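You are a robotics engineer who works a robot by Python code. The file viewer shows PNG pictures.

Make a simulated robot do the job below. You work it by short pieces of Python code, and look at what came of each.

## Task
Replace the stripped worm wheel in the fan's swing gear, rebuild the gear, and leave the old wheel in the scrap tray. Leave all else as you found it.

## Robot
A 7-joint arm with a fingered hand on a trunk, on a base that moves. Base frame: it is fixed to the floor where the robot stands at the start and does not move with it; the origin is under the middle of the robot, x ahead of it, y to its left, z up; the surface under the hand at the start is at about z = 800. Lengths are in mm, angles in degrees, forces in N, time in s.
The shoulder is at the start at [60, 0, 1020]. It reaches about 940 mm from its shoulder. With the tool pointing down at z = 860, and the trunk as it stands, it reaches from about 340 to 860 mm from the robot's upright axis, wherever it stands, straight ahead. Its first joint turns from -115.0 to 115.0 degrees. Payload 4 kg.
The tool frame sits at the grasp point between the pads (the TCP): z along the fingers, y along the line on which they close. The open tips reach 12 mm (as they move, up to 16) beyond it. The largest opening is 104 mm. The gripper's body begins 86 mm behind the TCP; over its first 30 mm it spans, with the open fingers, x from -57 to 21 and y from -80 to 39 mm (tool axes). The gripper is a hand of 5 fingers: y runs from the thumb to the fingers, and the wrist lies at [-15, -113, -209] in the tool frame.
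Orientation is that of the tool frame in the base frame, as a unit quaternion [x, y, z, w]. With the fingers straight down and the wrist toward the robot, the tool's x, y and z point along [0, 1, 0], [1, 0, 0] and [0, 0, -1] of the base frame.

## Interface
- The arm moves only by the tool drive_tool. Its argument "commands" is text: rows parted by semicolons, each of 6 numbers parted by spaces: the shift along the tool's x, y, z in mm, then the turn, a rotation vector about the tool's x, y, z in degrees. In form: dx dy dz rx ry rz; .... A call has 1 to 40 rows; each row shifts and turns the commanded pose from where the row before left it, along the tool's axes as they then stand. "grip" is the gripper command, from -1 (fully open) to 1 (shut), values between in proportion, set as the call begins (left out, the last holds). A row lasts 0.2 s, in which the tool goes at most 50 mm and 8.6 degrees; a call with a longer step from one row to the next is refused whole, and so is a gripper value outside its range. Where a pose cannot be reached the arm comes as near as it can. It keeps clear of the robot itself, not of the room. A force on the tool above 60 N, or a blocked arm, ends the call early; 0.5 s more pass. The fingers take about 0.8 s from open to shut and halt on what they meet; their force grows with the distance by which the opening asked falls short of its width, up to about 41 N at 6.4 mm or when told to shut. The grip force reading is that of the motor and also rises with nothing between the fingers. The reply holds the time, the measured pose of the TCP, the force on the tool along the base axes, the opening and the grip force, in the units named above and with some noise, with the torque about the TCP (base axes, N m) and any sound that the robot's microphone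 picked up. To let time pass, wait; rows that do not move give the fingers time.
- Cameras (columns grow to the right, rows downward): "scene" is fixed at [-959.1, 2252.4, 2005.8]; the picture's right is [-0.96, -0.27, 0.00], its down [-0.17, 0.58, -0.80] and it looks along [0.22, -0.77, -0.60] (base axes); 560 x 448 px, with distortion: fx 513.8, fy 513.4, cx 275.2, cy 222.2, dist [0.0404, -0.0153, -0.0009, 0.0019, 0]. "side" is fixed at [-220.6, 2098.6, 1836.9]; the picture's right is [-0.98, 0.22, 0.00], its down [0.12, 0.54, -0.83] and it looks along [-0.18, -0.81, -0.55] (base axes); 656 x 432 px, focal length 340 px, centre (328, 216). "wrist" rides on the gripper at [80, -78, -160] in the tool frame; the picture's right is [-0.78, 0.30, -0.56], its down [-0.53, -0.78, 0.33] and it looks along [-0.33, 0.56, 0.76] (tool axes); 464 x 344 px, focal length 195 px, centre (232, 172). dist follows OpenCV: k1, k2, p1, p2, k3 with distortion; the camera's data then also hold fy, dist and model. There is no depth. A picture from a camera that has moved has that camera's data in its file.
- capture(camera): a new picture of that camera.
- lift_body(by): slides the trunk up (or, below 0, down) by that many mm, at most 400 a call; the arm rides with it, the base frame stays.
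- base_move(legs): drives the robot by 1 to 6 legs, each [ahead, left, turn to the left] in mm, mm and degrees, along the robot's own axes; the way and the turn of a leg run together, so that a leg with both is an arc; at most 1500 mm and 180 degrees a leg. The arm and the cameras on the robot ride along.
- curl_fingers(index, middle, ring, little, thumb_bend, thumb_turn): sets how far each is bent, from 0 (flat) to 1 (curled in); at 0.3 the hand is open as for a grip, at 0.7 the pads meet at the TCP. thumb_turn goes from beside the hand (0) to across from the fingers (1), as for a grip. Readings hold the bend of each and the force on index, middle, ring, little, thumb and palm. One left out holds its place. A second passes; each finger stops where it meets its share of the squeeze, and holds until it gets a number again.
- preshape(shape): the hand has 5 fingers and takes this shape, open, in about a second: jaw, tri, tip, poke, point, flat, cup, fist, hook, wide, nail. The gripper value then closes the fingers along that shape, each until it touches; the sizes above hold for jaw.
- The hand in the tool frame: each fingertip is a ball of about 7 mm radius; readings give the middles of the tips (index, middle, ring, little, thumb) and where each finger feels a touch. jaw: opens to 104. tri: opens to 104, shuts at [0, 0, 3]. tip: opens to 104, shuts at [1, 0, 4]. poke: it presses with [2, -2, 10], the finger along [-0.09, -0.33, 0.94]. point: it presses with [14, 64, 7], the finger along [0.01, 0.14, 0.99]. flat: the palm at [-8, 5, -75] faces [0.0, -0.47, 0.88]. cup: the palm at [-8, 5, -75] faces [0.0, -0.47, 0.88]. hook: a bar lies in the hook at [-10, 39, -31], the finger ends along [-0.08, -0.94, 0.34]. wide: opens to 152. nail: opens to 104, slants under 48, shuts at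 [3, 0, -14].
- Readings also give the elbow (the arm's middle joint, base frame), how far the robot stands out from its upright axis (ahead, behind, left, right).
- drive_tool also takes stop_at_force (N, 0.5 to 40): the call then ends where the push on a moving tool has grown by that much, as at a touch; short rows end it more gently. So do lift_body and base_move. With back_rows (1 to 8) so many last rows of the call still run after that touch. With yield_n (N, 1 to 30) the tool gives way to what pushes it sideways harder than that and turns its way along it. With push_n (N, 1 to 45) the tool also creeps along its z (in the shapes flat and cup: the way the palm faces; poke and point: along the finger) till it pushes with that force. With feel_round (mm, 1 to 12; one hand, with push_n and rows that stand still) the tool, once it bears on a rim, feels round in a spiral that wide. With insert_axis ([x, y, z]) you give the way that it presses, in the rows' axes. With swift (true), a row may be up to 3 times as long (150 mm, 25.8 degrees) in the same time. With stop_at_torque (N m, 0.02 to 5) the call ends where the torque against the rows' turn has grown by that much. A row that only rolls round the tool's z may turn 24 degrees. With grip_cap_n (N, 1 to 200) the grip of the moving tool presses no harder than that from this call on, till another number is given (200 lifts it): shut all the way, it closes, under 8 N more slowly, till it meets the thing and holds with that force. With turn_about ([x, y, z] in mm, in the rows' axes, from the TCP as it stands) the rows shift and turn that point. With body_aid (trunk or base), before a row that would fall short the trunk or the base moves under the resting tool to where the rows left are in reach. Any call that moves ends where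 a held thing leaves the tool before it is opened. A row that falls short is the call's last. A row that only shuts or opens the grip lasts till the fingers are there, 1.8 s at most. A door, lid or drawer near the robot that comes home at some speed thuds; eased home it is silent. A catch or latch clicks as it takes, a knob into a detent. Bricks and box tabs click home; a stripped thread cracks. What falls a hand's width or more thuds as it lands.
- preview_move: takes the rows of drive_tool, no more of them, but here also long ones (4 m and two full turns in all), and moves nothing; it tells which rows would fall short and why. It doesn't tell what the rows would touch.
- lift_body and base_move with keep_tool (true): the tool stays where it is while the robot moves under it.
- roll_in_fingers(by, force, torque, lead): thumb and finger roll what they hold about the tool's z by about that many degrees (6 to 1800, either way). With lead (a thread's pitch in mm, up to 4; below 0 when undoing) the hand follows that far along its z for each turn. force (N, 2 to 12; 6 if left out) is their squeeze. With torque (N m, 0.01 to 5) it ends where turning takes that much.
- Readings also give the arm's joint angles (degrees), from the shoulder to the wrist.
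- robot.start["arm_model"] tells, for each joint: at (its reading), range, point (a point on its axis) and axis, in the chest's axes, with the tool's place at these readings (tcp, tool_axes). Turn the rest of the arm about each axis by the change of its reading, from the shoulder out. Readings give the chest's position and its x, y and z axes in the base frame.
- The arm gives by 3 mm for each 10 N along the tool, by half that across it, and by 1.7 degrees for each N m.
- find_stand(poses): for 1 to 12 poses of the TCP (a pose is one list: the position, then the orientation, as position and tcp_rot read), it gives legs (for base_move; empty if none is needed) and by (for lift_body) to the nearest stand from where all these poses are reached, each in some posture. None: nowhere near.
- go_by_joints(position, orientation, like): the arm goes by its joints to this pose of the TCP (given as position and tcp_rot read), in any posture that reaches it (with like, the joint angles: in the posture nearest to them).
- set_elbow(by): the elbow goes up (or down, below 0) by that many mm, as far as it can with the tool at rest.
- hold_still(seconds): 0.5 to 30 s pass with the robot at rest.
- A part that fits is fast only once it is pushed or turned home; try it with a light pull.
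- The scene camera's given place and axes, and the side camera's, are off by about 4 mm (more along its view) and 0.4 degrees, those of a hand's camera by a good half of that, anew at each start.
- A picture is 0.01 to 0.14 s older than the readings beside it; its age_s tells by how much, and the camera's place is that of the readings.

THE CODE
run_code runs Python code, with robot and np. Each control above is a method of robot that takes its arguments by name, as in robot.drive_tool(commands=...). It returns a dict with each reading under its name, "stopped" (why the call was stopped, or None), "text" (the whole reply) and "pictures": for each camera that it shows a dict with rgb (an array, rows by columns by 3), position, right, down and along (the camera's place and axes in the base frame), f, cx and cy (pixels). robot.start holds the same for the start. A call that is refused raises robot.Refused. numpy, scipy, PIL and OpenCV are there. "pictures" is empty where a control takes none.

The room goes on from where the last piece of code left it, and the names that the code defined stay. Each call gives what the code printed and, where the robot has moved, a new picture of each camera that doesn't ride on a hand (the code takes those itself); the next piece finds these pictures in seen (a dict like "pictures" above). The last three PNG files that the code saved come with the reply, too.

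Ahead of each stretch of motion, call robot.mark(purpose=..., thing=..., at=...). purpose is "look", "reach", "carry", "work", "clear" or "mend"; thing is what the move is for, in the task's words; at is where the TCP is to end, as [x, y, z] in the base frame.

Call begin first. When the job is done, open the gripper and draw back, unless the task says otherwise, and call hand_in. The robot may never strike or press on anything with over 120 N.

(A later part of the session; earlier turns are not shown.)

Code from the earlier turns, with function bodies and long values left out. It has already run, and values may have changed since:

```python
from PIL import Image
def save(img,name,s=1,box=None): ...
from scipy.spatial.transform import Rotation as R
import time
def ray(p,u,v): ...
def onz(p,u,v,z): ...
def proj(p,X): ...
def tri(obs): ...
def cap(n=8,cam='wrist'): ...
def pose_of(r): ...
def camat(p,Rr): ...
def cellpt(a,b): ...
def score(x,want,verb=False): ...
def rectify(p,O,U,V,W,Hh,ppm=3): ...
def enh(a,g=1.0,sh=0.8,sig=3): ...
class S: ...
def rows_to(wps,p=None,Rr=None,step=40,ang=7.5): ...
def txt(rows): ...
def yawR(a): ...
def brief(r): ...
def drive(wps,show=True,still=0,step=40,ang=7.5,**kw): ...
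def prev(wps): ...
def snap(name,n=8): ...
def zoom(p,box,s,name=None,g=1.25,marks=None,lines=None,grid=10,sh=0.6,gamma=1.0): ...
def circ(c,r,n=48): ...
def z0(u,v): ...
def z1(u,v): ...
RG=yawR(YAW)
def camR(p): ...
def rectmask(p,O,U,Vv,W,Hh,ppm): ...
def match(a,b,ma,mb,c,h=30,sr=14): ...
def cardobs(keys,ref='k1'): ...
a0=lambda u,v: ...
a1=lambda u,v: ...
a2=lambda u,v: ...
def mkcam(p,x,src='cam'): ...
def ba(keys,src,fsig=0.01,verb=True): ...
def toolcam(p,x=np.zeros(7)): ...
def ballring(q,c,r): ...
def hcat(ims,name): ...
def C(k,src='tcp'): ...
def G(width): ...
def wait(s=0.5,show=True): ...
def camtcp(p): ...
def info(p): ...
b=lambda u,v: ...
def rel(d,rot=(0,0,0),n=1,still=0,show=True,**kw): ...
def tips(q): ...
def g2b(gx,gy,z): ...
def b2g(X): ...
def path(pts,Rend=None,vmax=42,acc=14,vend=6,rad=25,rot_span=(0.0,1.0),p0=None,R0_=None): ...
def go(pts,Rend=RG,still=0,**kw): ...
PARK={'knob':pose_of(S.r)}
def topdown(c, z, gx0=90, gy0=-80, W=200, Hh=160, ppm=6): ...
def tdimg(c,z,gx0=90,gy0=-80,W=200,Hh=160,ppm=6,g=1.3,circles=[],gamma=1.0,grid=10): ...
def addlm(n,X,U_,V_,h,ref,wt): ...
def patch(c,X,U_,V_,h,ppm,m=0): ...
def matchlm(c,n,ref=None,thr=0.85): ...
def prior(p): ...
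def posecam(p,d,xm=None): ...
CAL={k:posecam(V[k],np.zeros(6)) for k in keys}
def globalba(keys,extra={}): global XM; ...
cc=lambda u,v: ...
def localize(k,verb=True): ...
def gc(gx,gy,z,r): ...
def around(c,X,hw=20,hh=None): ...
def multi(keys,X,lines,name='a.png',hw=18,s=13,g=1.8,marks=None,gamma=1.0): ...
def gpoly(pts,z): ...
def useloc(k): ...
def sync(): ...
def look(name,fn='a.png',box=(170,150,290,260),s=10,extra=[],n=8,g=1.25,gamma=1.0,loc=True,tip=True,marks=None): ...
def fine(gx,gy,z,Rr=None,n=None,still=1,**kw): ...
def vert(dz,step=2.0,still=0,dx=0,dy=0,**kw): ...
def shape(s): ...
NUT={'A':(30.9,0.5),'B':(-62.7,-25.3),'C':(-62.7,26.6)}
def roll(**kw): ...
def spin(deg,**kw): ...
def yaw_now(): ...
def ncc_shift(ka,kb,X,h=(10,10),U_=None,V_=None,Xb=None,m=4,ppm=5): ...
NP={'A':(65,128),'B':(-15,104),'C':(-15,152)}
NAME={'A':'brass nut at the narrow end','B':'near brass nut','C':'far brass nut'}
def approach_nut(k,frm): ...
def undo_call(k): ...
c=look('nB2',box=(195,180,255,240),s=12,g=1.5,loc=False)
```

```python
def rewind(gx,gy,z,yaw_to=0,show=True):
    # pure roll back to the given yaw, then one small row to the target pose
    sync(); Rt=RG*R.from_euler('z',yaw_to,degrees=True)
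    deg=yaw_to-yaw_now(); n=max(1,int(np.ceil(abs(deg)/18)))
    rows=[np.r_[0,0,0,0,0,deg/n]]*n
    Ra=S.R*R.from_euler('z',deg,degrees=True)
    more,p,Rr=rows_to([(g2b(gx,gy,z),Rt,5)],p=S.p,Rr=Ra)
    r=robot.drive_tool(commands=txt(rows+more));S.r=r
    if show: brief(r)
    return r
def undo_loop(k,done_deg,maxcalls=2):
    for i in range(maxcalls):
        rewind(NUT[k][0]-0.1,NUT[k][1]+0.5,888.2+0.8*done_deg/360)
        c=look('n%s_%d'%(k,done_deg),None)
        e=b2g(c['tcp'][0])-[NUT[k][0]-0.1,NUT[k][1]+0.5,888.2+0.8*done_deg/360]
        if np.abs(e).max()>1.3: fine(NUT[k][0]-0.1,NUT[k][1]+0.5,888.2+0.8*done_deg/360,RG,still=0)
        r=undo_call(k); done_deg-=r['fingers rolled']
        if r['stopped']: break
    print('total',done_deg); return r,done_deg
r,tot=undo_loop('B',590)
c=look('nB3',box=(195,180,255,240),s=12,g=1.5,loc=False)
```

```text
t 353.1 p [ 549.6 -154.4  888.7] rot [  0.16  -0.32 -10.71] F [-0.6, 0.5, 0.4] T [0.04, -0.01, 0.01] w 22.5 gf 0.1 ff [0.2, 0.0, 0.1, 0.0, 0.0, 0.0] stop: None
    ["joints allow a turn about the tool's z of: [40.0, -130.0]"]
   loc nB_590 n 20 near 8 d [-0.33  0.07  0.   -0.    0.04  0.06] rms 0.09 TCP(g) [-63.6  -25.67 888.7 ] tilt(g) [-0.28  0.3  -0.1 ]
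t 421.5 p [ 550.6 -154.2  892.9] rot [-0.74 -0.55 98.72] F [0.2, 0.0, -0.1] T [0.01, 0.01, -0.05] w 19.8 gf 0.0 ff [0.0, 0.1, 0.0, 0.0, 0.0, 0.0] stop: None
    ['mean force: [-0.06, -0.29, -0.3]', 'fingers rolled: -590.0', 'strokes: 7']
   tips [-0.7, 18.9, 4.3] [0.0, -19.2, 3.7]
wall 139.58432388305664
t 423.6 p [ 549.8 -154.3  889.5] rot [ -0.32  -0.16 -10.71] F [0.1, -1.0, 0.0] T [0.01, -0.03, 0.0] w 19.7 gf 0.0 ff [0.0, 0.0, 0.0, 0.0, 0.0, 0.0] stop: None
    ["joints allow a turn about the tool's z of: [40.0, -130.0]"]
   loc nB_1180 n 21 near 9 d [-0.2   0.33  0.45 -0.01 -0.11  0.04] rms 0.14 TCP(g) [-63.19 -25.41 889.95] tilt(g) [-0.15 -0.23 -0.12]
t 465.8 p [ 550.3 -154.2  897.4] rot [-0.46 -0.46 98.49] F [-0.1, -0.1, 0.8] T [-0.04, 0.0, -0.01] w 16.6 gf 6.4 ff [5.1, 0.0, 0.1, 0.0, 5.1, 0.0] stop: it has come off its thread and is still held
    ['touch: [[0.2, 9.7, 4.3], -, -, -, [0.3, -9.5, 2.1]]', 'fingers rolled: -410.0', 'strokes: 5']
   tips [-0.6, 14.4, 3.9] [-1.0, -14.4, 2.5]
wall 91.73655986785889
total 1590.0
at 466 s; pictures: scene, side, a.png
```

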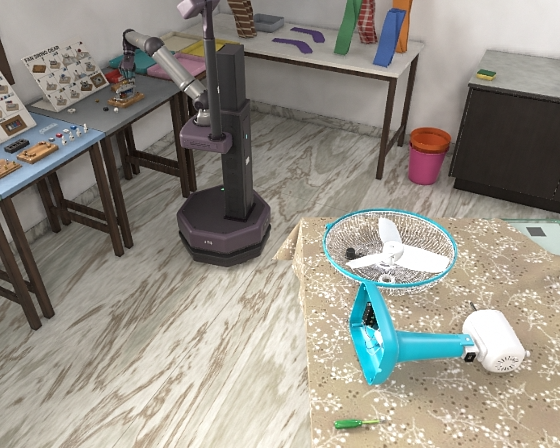

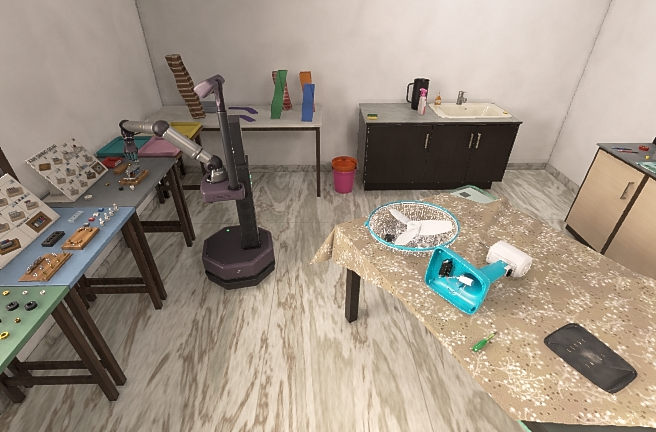

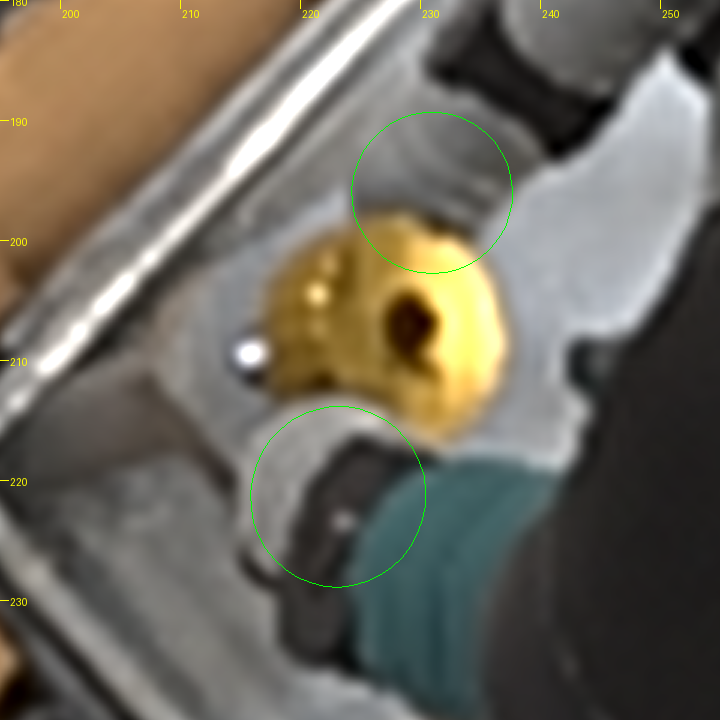

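```python
NP.update(B=(-15,112),C=(-15,158))
def park_nut(k):
    robot.mark(purpose='carry',thing=NAME[k],at=g2b(*NP[k],813).round(1).tolist())
    go([g2b(*NUT[k],935),g2b(*NP[k],930),g2b(*NP[k],818)],RG,rad=30,rot_span=(0.08,0.75))
    vert(-10,0.8,stop_at_force=2)
    c=look('p%s0'%k,None); PARK['nut'+k]=c['tcp']
    robot.mark(purpose='clear',thing=NAME[k],at=g2b(*NP[k],860).round(1).tolist())
    rel([0,0,-0.5],still=1,grip=G(30))
    c=look('p%s1'%k,'b.png',box=(150,150,290,290),s=6,g=1.5)
park_nut('B')
approach_nut('C',NP['B'])
```

```text
t 471.1 p [ 692.2 -133.1  817.4] rot [ -0.16  -0.16 -10.8 ] F [0.4, -0.7, -0.4] T [-0.01, 0.01, 0.03] w 15.1 gf 4.0 ff [3.2, 0.1, 0.0, 0.0, 3.2, 0.0] stop: None
    ['touch: [[1.0, 9.8, 4.4], -, -, -, [0.4, -9.2, 3.0]]', "joints allow a turn about the tool's z of: [20.0, -100.0]"]
t 473.6 p [ 692.4 -131.5  813.9] rot [ -0.24  -0.08 -10.8 ] F [0.3, -0.5, 1.5] T [-0.04, -0.01, -0.03] w 15.1 gf 4.0 ff [3.6, 0.1, 0.0, 0.0, 3.4, 0.1] stop: stopped in row 10: the force on the tool changed by as much as was asked; the commanded pose now lies on the row's line, as far along as the tool got
    ['touch: [[0.8, 9.6, 4.3], -, -, -, [0.5, -9.0, 3.7]]', "joints allow a turn about the tool's z of: [20.0, -100.0]", "stopped in row 10: the force on the tool changed by as much as was asked; the commanded pose now lies on the row's line, as far along as the tool got"]
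   loc pB0 n 14 near 3 d [-0.09 -0.21 -1.28 -0.01 -0.03  0.02] rms 0.38 TCP(g) [-14.82 110.69 812.62] tilt(g) [-0.22 -0.18  0.05]
t 475.2 p [ 692.3 -131.2  814.3] rot [ -0.24  -0.08 -10.8 ] F [0.1, -1.1, -0.5] T [0.02, 0.01, -0.01] w 29.2 gf 0.0 ff [0.0, 0.0, 0.1, 0.0, 0.0, 0.1] stop: None
    ["joints allow a turn about the tool's z of: [20.0, -100.0]"]
   tips [1.5, 22.2, 4.2] [-8.6, -4.4, -47.1] [0.2, -22.8, 3.3]
   loc pB1 n 14 near 3 d [-0.04 -0.24 -1.24 -0.01 -0.03  0.03] rms 0.33 TCP(g) [-14.56 110.58 813.06] tilt(g) [-0.22 -0.18  0.04]
t 477.3 p [ 600.5 -163.3  901. ] rot [ -0.16  -0.16 -10.8 ] F [-0.3, -0.4, -0.4] T [0.0, 0.0, 0.0] w 29.3 gf 0.0 ff [0.1, 0.1, 0.0, 0.1, 0.1, 0.0] stop: None
    ["joints allow a turn about the tool's z of: [30.0, -110.0]"]
   loc nC0 n 26 near 11 d [ 0.49  0.31 -0.19 -0.01 -0.04  0.01] rms 0.2 TCP(g) [-62.51  26.76 900.81] tilt(g) [-0.11 -0.19  0.09]
t 478.9 p [ 602.2 -163.9  888.7] rot [  0.16   0.   -10.87] F [-0.4, -0.1, 1.1] T [0.01, 0.06, -0.03] w 29.3 gf 0.0 ff [0.1, 0.0, 0.0, 0.1, 1.2, 0.0] stop: None
    ['touch: [-, -, -, -, [4.1, -25.8, 12.1]]', "joints allow a turn about the tool's z of: [30.0, -110.0]"]
   loc nC1 n 24 near 11 d [-0.29  0.29 -0.24  0.01  0.07  0.1 ] rms 0.24 TCP(g) [-62.94  27.78 888.46] tilt(g) [0.19 0.28 0.06]
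at 479 s; pictures: scene, side, b.png, a.png
```

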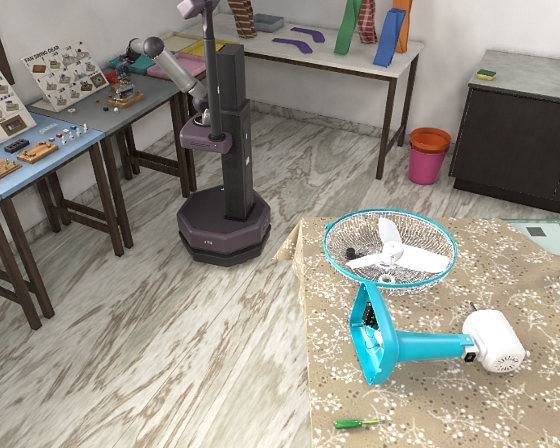

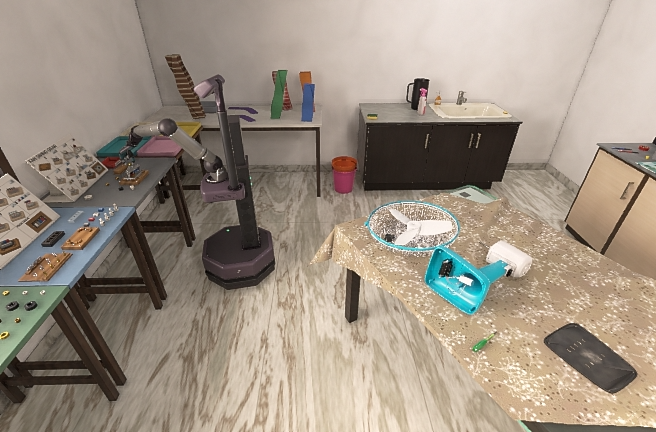

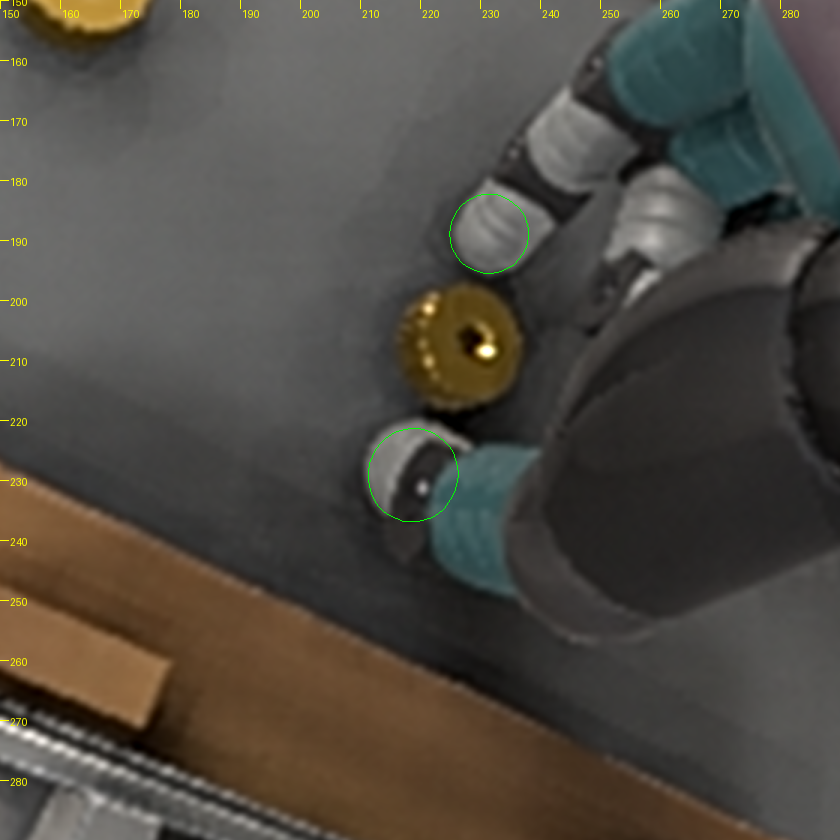

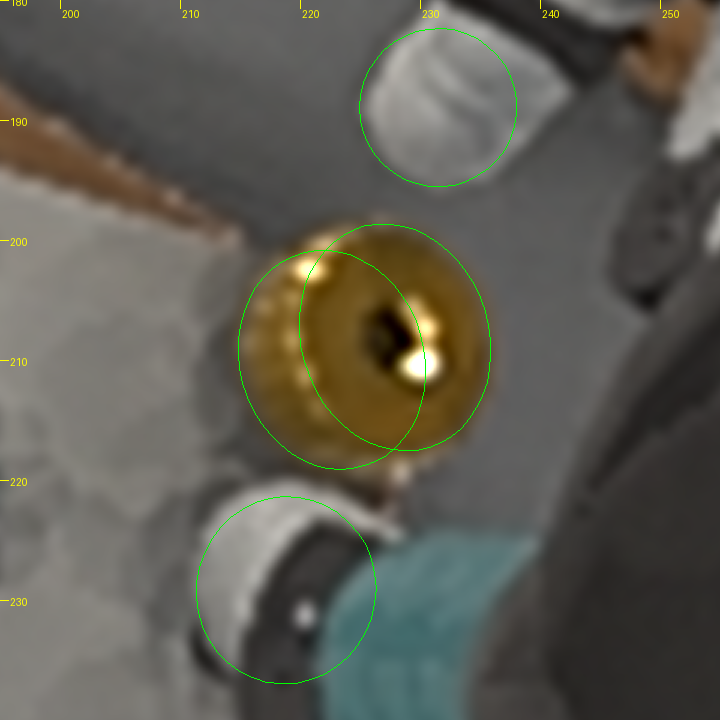

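```python
fine(NUT['C'][0]-0.1,NUT['C'][1]+0.5,889.3,RG,still=0)
r=undo_call('C');tot=-r['fingers rolled']
if not r['stopped']: r,tot=undo_loop('C',tot,1)
c=look('nC3',box=(195,180,255,240),s=12,g=1.5,loc=False)
```

```text
t 479.6 p [ 601.2 -162.9  888.2] rot [  0.24   0.08 -10.87] F [1.0, 0.0, -0.1] T [-0.01, 0.03, -0.01] w 29.4 gf 0.0 ff [0.0, 0.0, 0.0, 0.0, 0.1, 0.0] stop: None
    ["joints allow a turn about the tool's z of: [30.0, -110.0]"]
t 551.1 p [ 600.5 -162.2  902.4] rot [-0.7   0.35 74.24] F [-0.8, 1.3, -0.1] T [-0.01, -0.01, 0.01] w 0.2 gf 5.1 ff [0.0, 0.1, 0.0, 0.0, 0.1, 0.0] stop: the grip shut on nothing
    ['mean force: [-0.13, 1.16, 1.2]', 'fingers rolled: -405.0', 'strokes: 8']
   tips [1.6, 6.1, 4.1] [-0.4, -5.2, 2.9]
wall 169.8147895336151
at 551 s; pictures: scene, side, a.png
```

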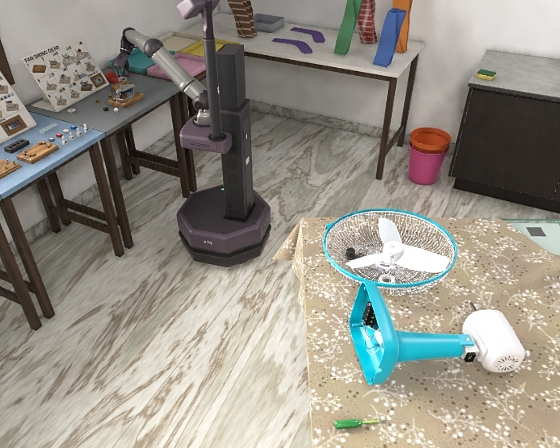

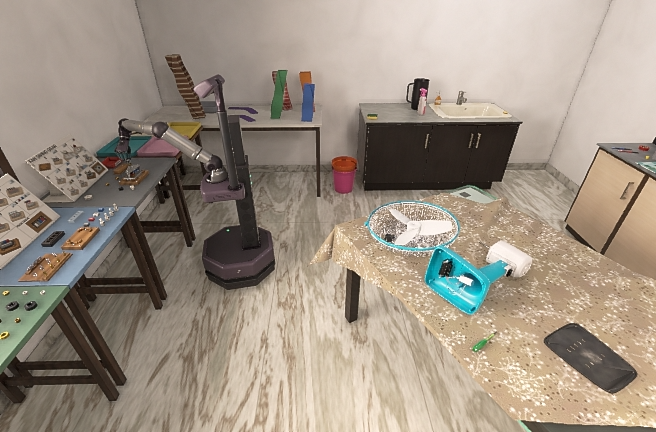

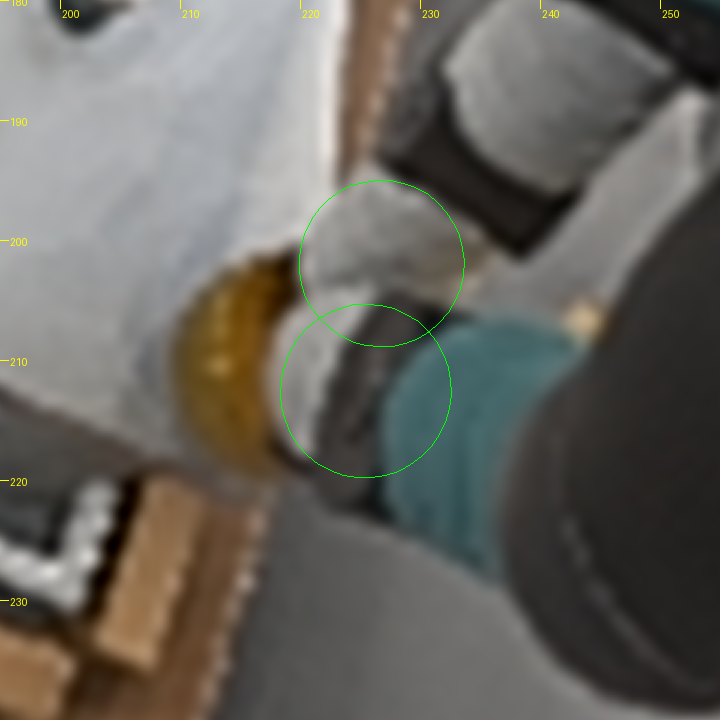

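```python
robot.mark(purpose='mend',thing=NAME['C'],at=g2b(*NUT['C'],889).round(1).tolist())
spin(-yaw_now(),still=1,grip=G(29))
c=look('nC4',None)
print(ncc_shift('nC1','nC4',g2b(*NUT['C'],889),(8,8)),'(1 mm rise = -0.5,+0.5)')
zoom(c,(190,180,255,240),14,'a.png',g=1.5,lines=[gc(*NUT['C'],889.8,9.3),gc(*NUT['C'],879.8,9.3)])
```

```text
t 553.0 p [ 600.3 -162.4  901.6] rot [ -0.81  -0.81 -10.55] F [-0.5, -1.3, -1.1] T [-0.03, -0.01, 0.01] w 29.1 gf 0.0 ff [0.0, 0.0, 0.0, 0.0, 0.0, 0.0] stop: None
    ["joints allow a turn about the tool's z of: [30.0, -110.0]"]
   tips [1.0, 20.9, 3.3] [-8.6, -2.7, -46.8] [-0.4, -23.4, 3.6]
   loc nC4 n 27 near 11 d [0.08 0.5  0.32 0.02 0.06 0.04] rms 0.2 TCP(g) [-61.55  25.96 901.92] tilt(g) [-0.75 -0.67 -0.2 ]
[-0.66  0.44  0.69] (1 mm rise = -0.5,+0.5)
at 553 s; pictures: scene, side, a.png
```

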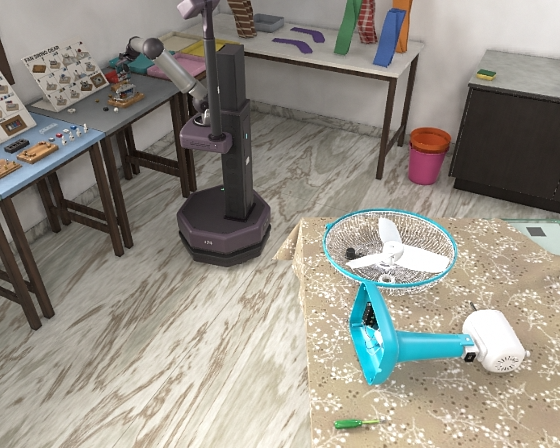

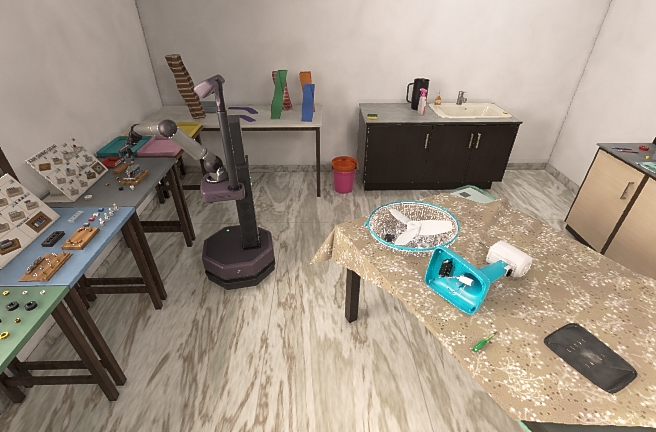

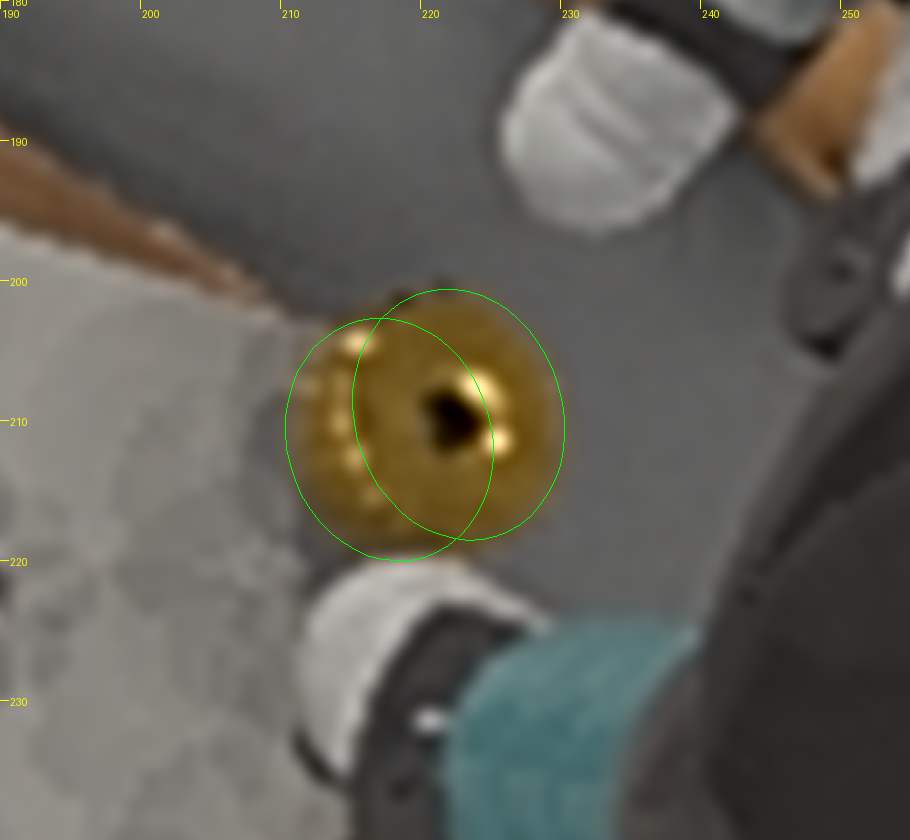

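```python
fine(NUT['C'][0]-0.1,NUT['C'][1]+0.3,888.4,RG,still=1)
c=look('nC5',None)
e=b2g(c['tcp'][0])-[NUT['C'][0]-0.1,NUT['C'][1]+0.3,888.4]
if np.abs(e).max()>1.0: fine(NUT['C'][0]-0.1,NUT['C'][1]+0.3,888.4,RG,still=0)
r=undo_call('C');tot-=r['fingers rolled']
c=look('nC6',box=(195,180,255,240),s=12,g=1.5,loc=False)
```

```text
t 554.3 p [ 601.4 -164.3  888.6] rot [  0.     0.32 -10.55] F [0.4, -0.3, 0.0] T [-0.01, -0.01, 0.02] w 29.1 gf 0.0 ff [0.0, 0.0, 0.0, 0.0, 0.0, 0.0] stop: None
    ["joints allow a turn about the tool's z of: [30.0, -110.0]"]
   loc nC5 n 24 near 11 d [-0.05 -0.04  0.71  0.01 -0.01 -0.02] rms 0.2 TCP(g) [-63.76  27.37 889.31] tilt(g) [ 0.32 -0.08 -0.22]
t 624.2 p [ 598.6 -163.5  891.6] rot [ 0.26  0.97 78.75] F [0.0, -0.1, 0.1] T [-0.01, 0.03, 0.0] w 25.7 gf 0.1 ff [0.1, 0.1, 0.0, 0.0, 0.0, 0.0] stop: None
    ['mean force: [0.18, -0.04, 0.24]', 'fingers rolled: -450.0', 'strokes: 8']
   tips [-0.9, 18.3, 3.9] [-0.1, -18.5, 2.3]
wall 176.2830104827881
at 624 s; pictures: scene, side, a.png
```

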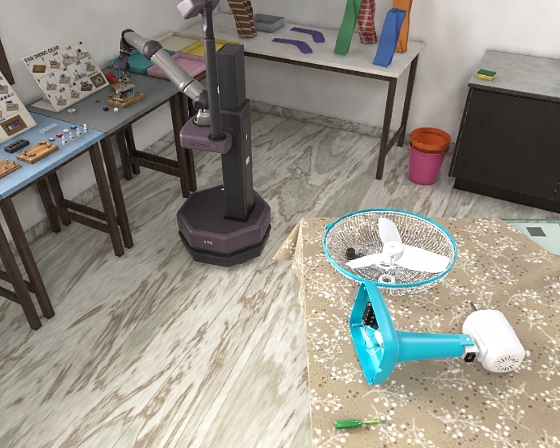

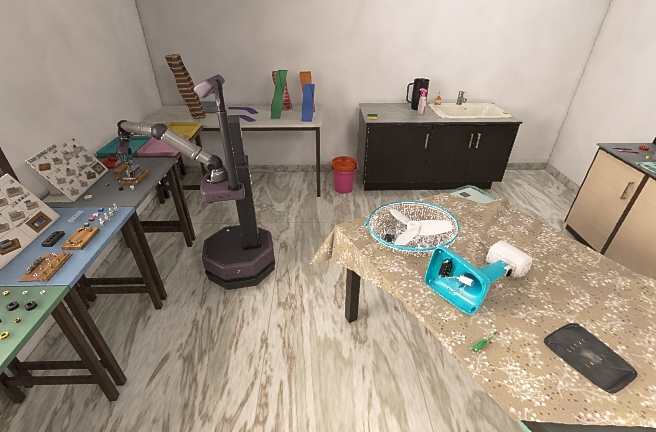

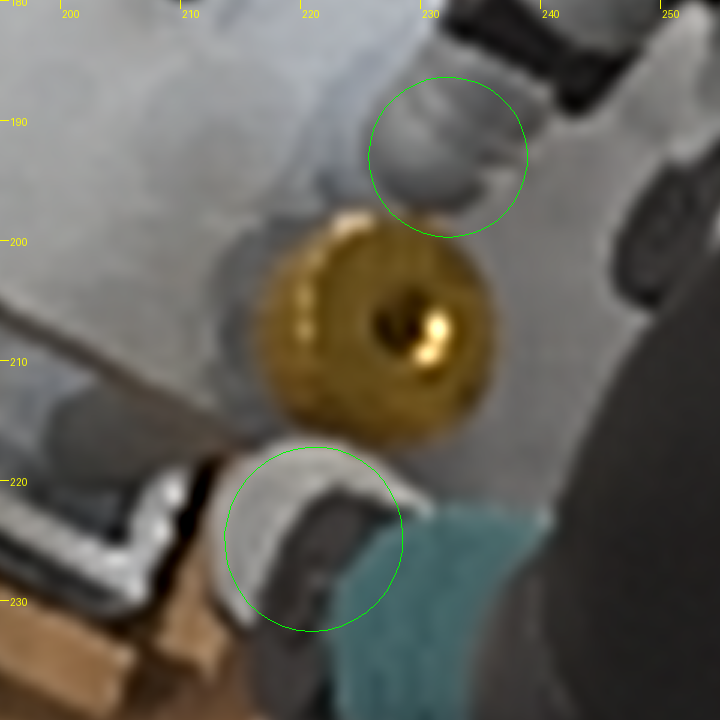

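```python
r,tot=undo_loop('C',760,2)
c=look('nC7',box=(195,180,255,240),s=12,g=1.5,loc=False)
```

```text
t 625.9 p [ 601.7 -163.7  889.8] rot [ -0.08  -0.08 -10.96] F [0.1, -0.5, -0.4] T [0.01, -0.01, 0.01] w 26.1 gf 0.0 ff [0.0, 0.1, 0.0, 0.0, 0.0, 0.0] stop: None
    ["joints allow a turn about the tool's z of: [30.0, -110.0]"]
   loc nC_760 n 24 near 11 d [-0.46  0.43 -0.36  0.02  0.14  0.12] rms 0.25 TCP(g) [-62.73  27.06 889.44] tilt(g) [ 0.15 -0.04  0.02]
t 697.2 p [ 600.9 -161.6  892.5] rot [ 0.    0.35 78.86] F [0.3, 0.6, -0.8] T [0.01, 0.0, 0.02] w 24.7 gf 0.1 ff [0.0, 0.0, 0.0, 0.0, 0.0, 0.0] stop: None
    ['mean force: [-0.04, 0.01, -0.29]', 'fingers rolled: -450.0', 'strokes: 8']
   tips [-0.4, 19.2, 4.4] [0.9, -20.6, 3.0]
wall 131.03719687461853
t 698.9 p [ 601.5 -164.2  892.1] rot [  0.08  -0.41 -10.87] F [-0.1, 0.0, 1.1] T [0.01, 0.02, 0.01] w 24.7 gf 0.0 ff [0.1, 0.0, 0.0, 0.0, 0.0, 0.0] stop: None
    ["joints allow a turn about the tool's z of: [30.0, -110.0]"]
   loc nC_1210 n 25 near 11 d [ 0.05  0.42 -0.08  0.01  0.05  0.05] rms 0.19 TCP(g) [-63.18  27.46 892.02] tilt(g) [-0.35  0.17  0.04]
t 778.3 p [ 599.6 -163.8  896.2] rot [ 0.18  0.   79.09] F [0.1, -0.1, 1.4] T [-0.01, 0.0, 0.01] w 26.4 gf 0.1 ff [0.0, 0.0, 0.0, 0.0, 0.1, 0.1] stop: None
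    ['mean force: [-0.84, -1.0, 8.9]', 'fingers rolled: -450.0', 'strokes: 9']
   tips [0.6, 20.6, 4.7] [-0.3, -20.0, 3.2]
wall 156.92224216461182
total 1660.0
at 778 s; pictures: scene, side, a.png
```

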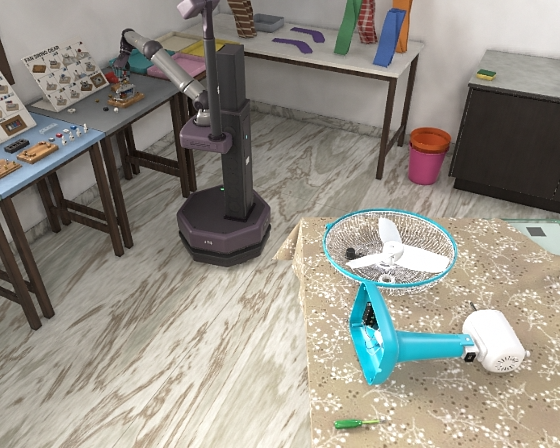

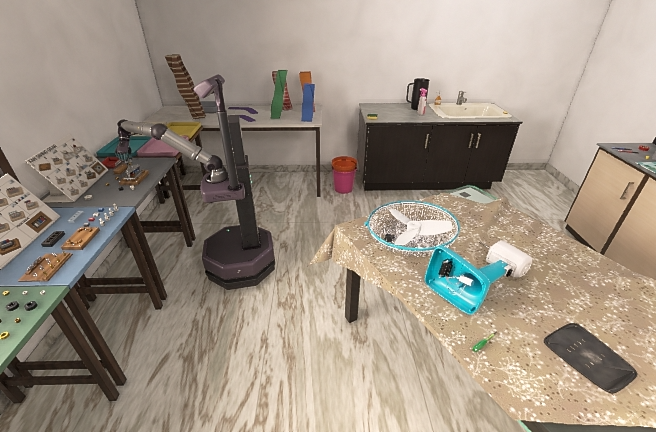

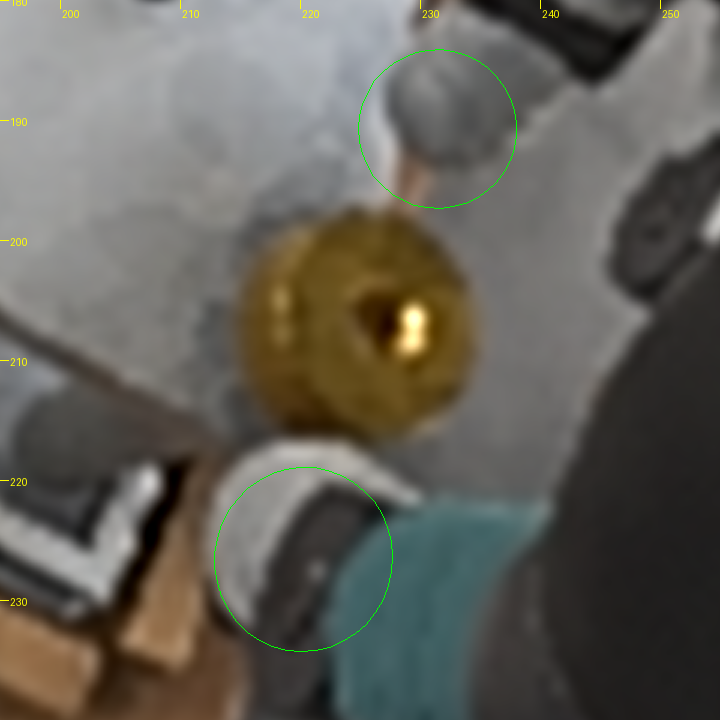

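```python
rewind(NUT['C'][0]-0.1,NUT['C'][1]+0.4,891.5)
wait()
c=look('nC8',None)
print(ncc_shift('nC1','nC8',g2b(*NUT['C'],889),(8,8)),ncc_shift('nC1','nC_1210',g2b(*NUT['C'],889),(8,8)),ncc_shift('nC1','nC_760',g2b(*NUT['C'],889),(8,8)),'(1 mm rise = -0.5,+0.5)')
hcat([zoom(CAL[k],(205,188,245,228),13,g=1.6,lines=[gc(*NUT['C'],z,9.3),gc(*NUT['C'],z-10,9.3)]) for k,z in(('nC1',889),('nC_1210',891.7),('nC8',892.5))],'a.png')
```

```text
t 780.0 p [ 601.5 -164.6  891.1] rot [ -0.16  -0.32 -10.96] F [0.2, 0.0, 0.1] T [0.0, -0.02, 0.0] w 25.8 gf 0.1 ff [0.1, 0.0, 0.0, 0.0, 0.1, 0.0] stop: None
    ["joints allow a turn about the tool's z of: [30.0, -110.0]"]
t 780.5 p [ 601.6 -164.3  891. ] rot [ -0.32  -0.16 -10.87] F [-0.5, -0.5, -0.1] T [-0.01, 0.03, 0.0] w 25.8 gf 0.0 ff [0.0, 0.0, 0.0, 0.1, 0.0, 0.1] stop: None
    ['mean force: [-0.01, -0.22, -0.12]']
   tips [-0.1, 19.7, 3.9] [-0.3, -20.0, 3.2] bend [0.6, 0.93, 0.95, 0.96, 0.61, 1.0]
   loc nC8 n 24 near 11 d [-0.67  0.5   0.15  0.01  0.05 -0.01] rms 0.2 TCP(g) [-63.32  26.85 891.15] tilt(g) [-0.21 -0.2   0.19]
[-1.53  1.47  0.96] [-1.21  1.14  0.95] [-0.99  1.02  0.91] (1 mm rise = -0.5,+0.5)
at 781 s; pictures: scene, side, a.png
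```

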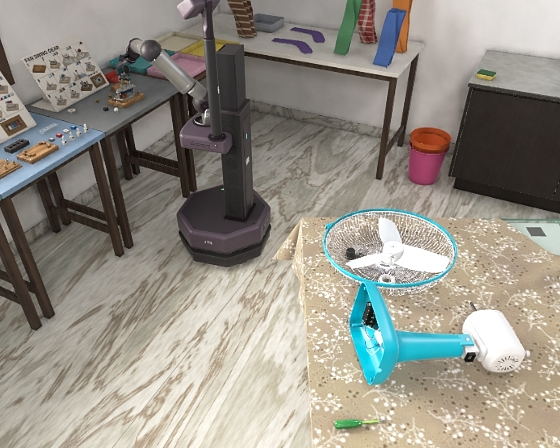

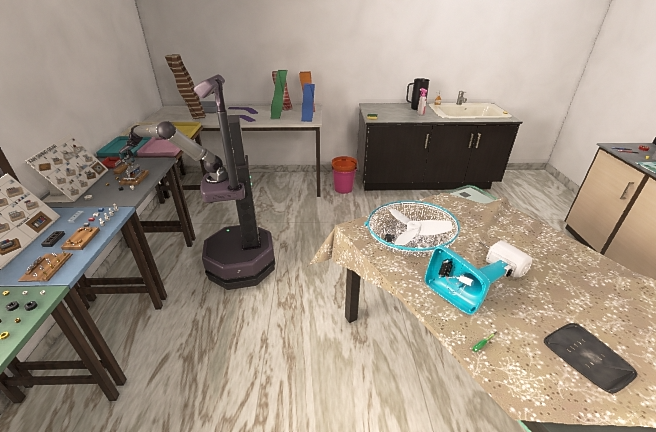

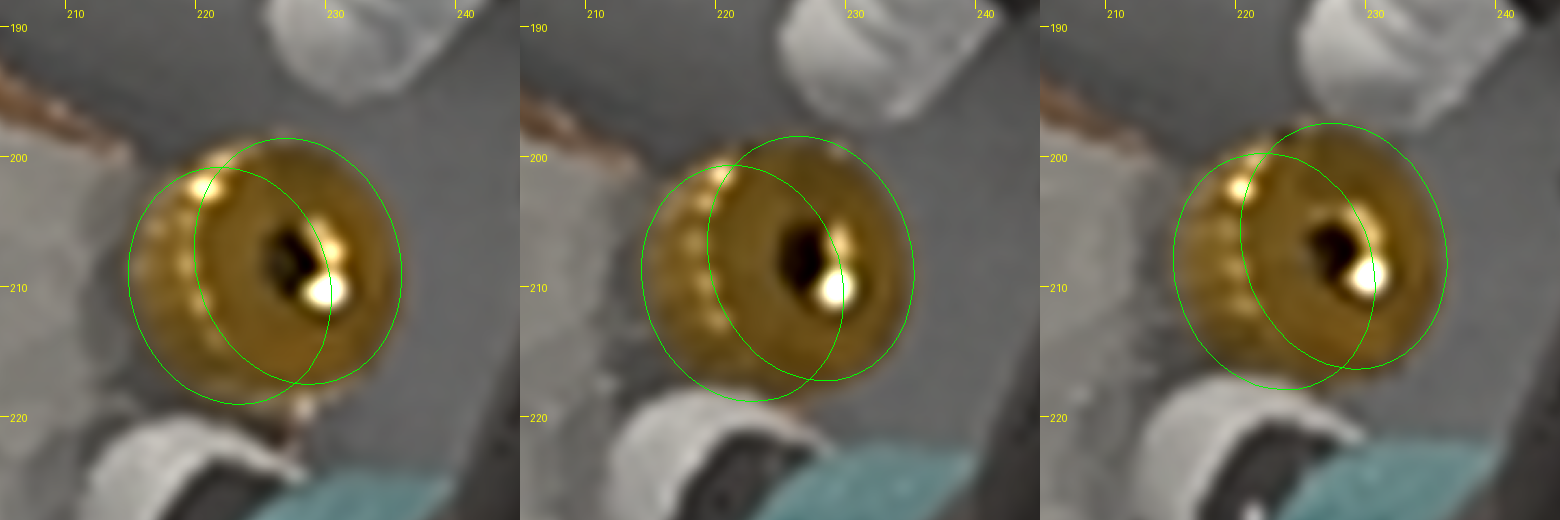

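```python
r=undo_call('C')
c=look('nC9',box=(195,180,255,240),s=12,g=1.5,loc=False)
```

```text
t 807.7 p [ 598.9 -163.   897.4] rot [ 0.    0.53 79.22] F [0.7, -0.2, 0.2] T [-0.03, -0.01, 0.03] w 16.6 gf 6.0 ff [4.9, 0.0, 0.1, 0.0, 4.9, 0.0] stop: it has come off its thread and is still held
    ['touch: [[1.2, 9.5, 4.0], -, -, -, [-0.9, -8.4, 2.9]]', 'fingers rolled: -210.0', 'strokes: 4']
   tips [0.1, 14.6, 3.4] [0.0, -15.1, 2.8]
wall 54.14551496505737
at 808 s; pictures: scene, side, a.png
```

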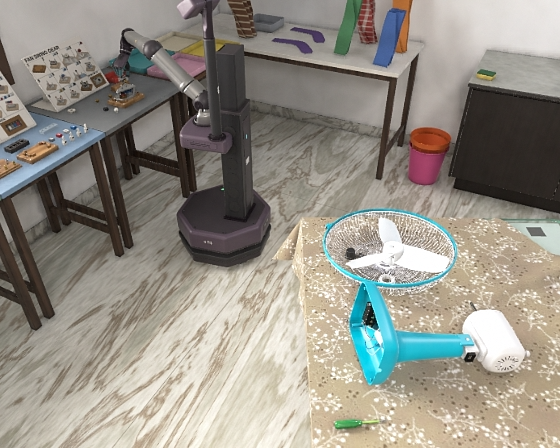

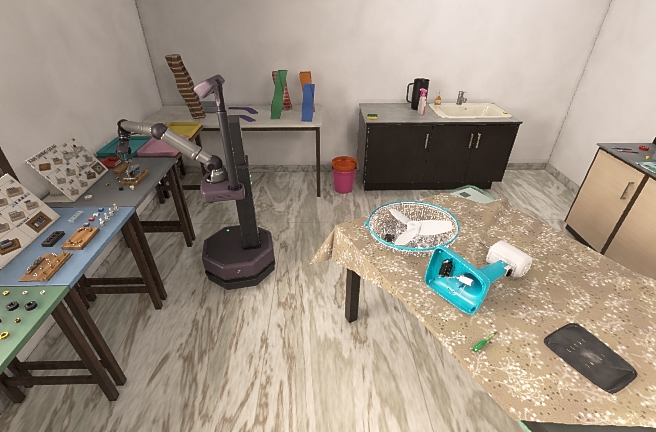

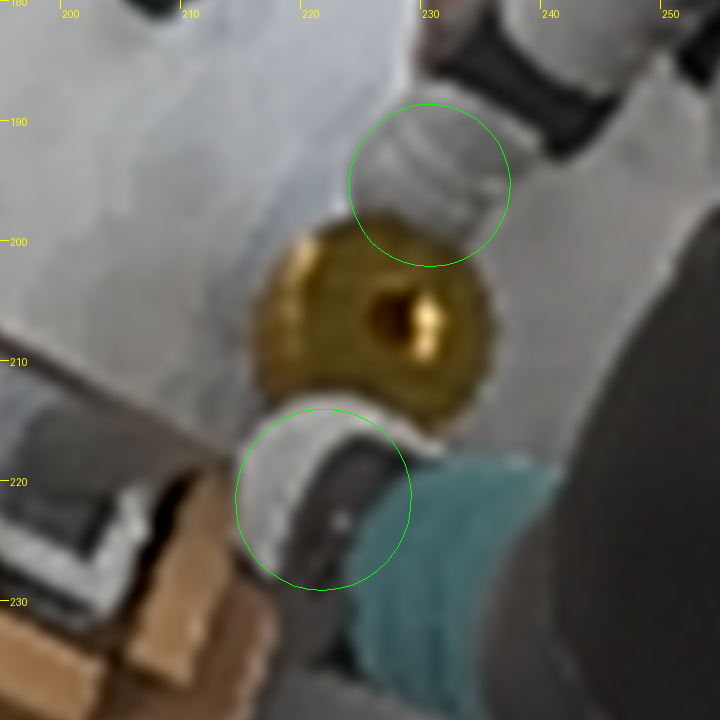

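```python
park_nut('C')
robot.mark(purpose='reach',thing='cover plate',at=g2b(-26,1,878).round(1).tolist())
go([g2b(*NP['C'],930),g2b(-26,1,930)],RG,rad=40,vend=10)
shape('tri')
c=look('v0',None)
zoom(c,(140,150,280,270),10,'a.png',g=1.4,marks=[g2b(*NUT[k],885) for k in NUT]+[g2b(0,0.6,897),g2b(-35.2,0.6,885)])
```

```text
t 812.0 p [ 739.4 -142.3  818.3] rot [  0.     0.16 -10.71] F [-0.5, -0.2, 0.0] T [0.03, -0.04, 0.01] w 15.8 gf 3.8 ff [3.1, 0.0, 0.0, 0.1, 3.2, 0.1] stop: None
    ['touch: [[1.4, 8.9, 4.2], -, -, -, [0.0, -9.8, 3.6]]', "joints allow a turn about the tool's z of: [20.0, -70.0]"]
t 814.5 p [ 739.6 -142.3  813.1] rot [  0.     0.16 -10.71] F [-0.2, 0.3, 0.9] T [0.02, 0.01, 0.02] w 15.8 gf 4.0 ff [3.4, 0.0, 0.0, 0.0, 3.1, 0.0] stop: stopped in row 10: the force on the tool changed by as much as was asked; the commanded pose now lies on the row's line, as far along as the tool got
    ['touch: [[0.5, 8.8, 2.9], -, -, -, [-0.2, -9.4, 3.0]]', "joints allow a turn about the tool's z of: [20.0, -70.0]", "stopped in row 10: the force on the tool changed by as much as was asked; the commanded pose now lies on the row's line, as far along as the tool got"]
   loc pC0 n 11 near 0 d [-0.34  0.31 -0.37 -0.01 -0.    0.  ] rms 0.07 TCP(g) [-16.2  158.73 812.73] tilt(g) [ 0.13  0.03 -0.1 ]
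t 816.2 p [ 739.6 -141.9  813.2] rot [  0.     0.16 -10.71] F [0.3, 0.6, 0.2] T [0.0, 0.02, 0.03] w 28.7 gf 0.2 ff [0.0, 0.0, 0.0, 0.0, 0.1, 0.0] stop: None
    ["joints allow a turn about the tool's z of: [20.0, -70.0]"]
   tips [-0.5, 22.8, 3.9] [-9.0, -3.6, -47.5] [-0.3, -22.6, 2.7]
   loc pC1 n 11 near 0 d [-0.36  0.36 -0.32 -0.01 -0.    0.  ] rms 0.08 TCP(g) [-15.77 158.63 812.88] tilt(g) [ 0.12  0.04 -0.11]
t 819.0 p [ 581.7 -119.8  929.4] rot [ -0.08   0.08 -10.71] F [0.6, 0.5, 0.0] T [0.06, -0.01, 0.01] w 28.7 gf 0.2 ff [0.1, 0.1, 0.0, 0.0, 0.0, 0.0] stop: None
    ["joints allow a turn about the tool's z of: [30.0, -110.0]"]
t 819.9 p [ 581.9 -120.3  929.6] rot [ -0.08   0.08 -10.71] F [-0.6, 0.1, 0.5] T [0.03, -0.04, -0.02] w 101.1 gf 0.1 ff [0.0, 0.0, 0.0, 0.0, 0.0, 0.0] stop: None
   loc v0 n 32 near 9 d [ 0.68 -0.14 -0.79 -0.03  0.02  0.  ] rms 0.09 TCP(g) [-24.11   0.77 928.81] tilt(g) [ 0.01 -0.   -0.04]
at 820 s; pictures: scene, side, b.png, a.png
```

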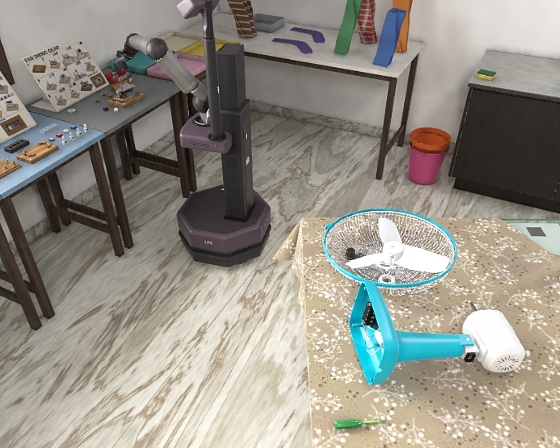

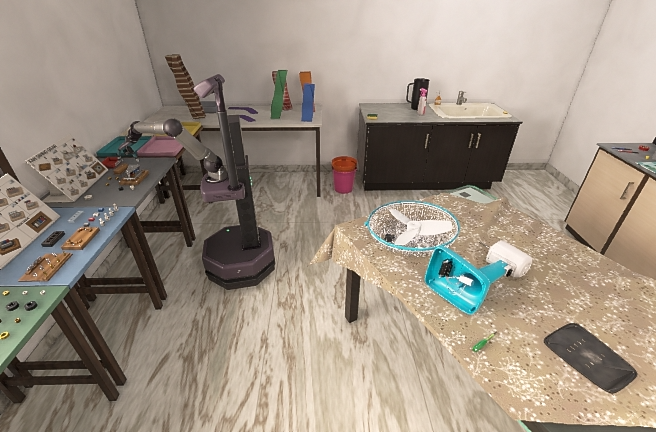

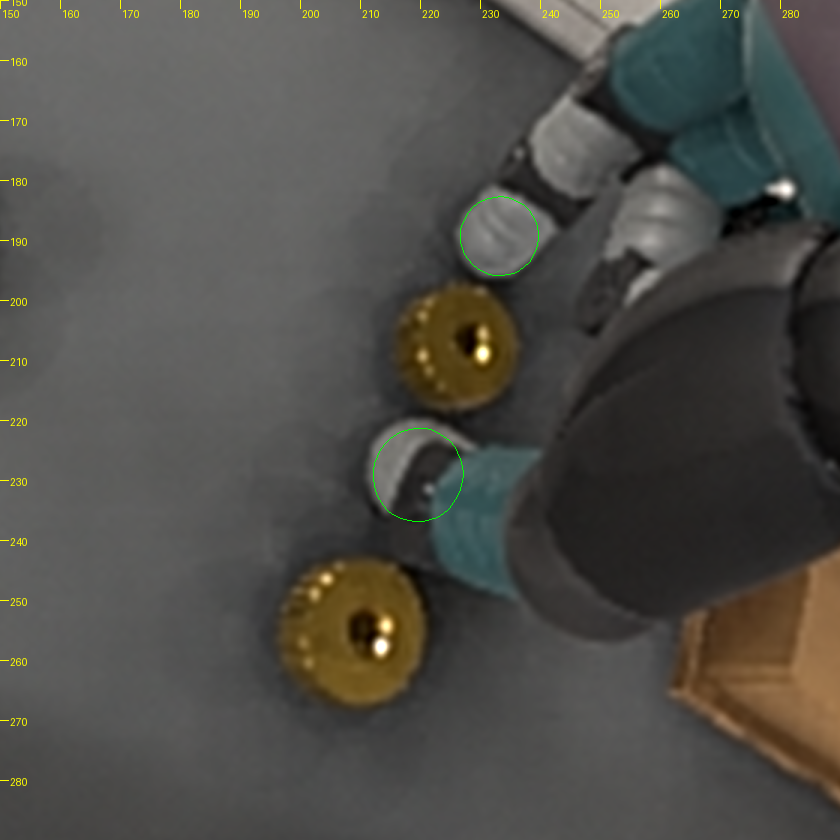

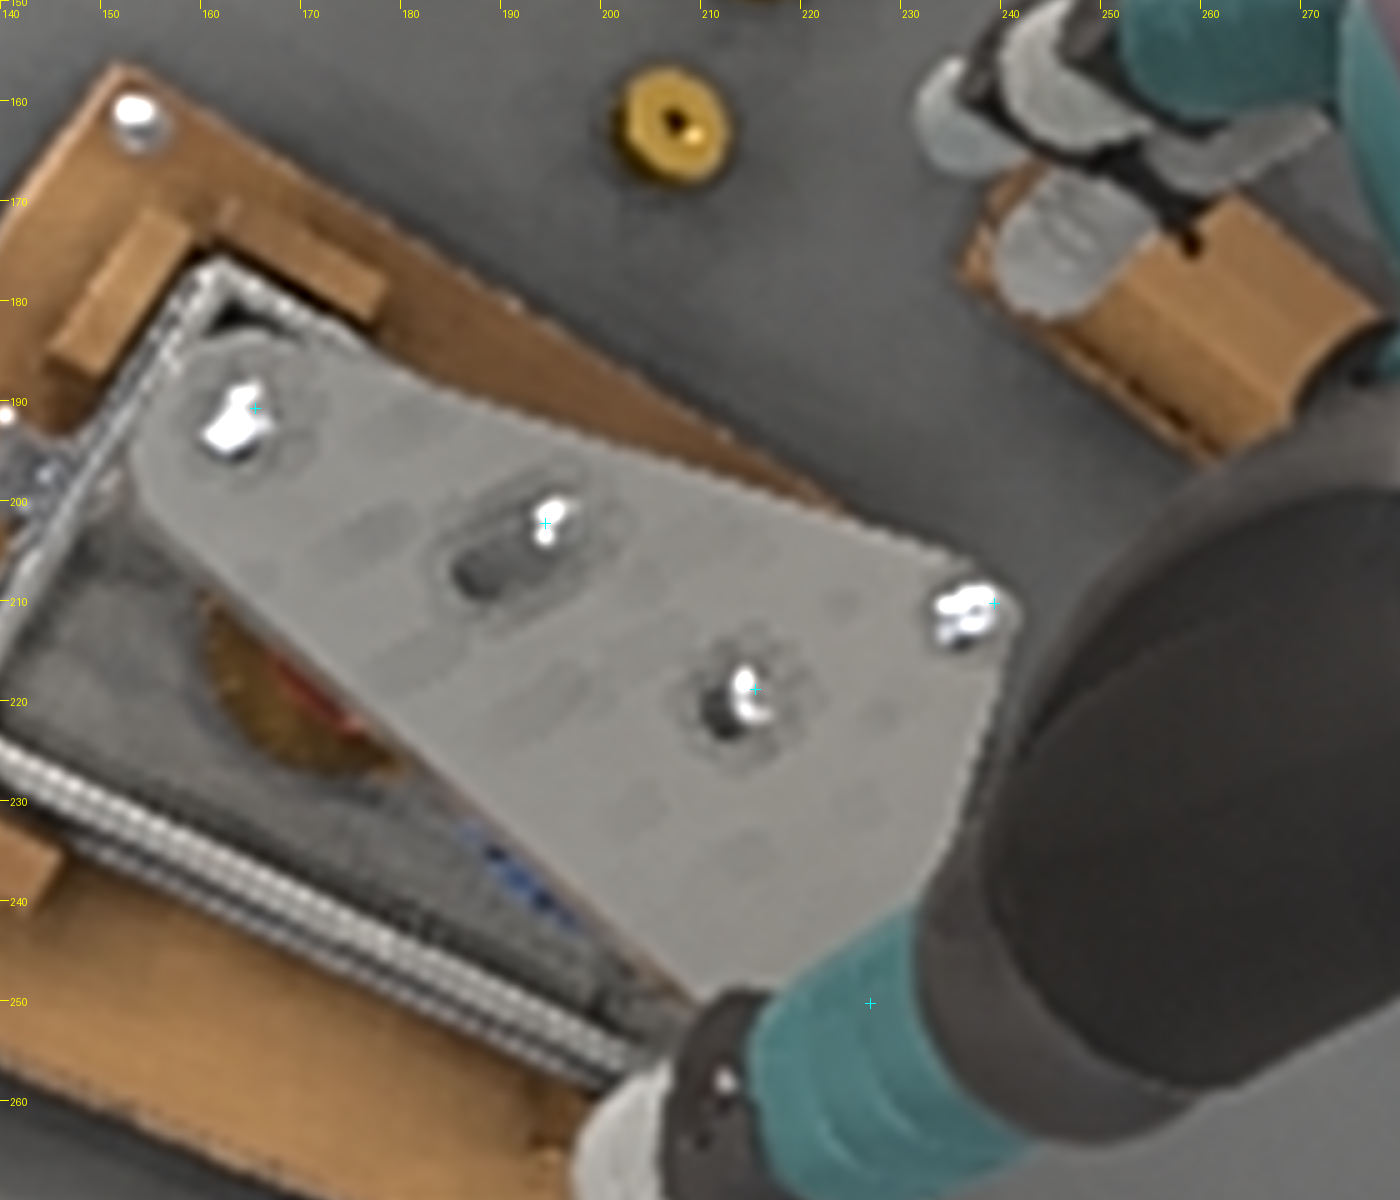

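```python
ims=[tdimg(CAL[k],877,50,-45,135,90,6,g=1.5,circles=[(*NUT['A'],2.5),(*NUT['B'],2.5),(*NUT['C'],2.5),(0,0.6,3),(-35.2,0.6,3)]) for k in('v0','c0','w0','w1')]
def vcat(ims,name):
    W=max(i.width for i in ims);H=sum(i.height for i in ims);o=Image.new('RGB',(W,H));y=0
    for i in ims:o.paste(i,(0,y));y+=i.height
    if name:o.save(name)
    return o
vcat([hcat(ims[:2],None),hcat(ims[2:],None)],'a.png')
```

```text
at 820 s; pictures: a.png
```

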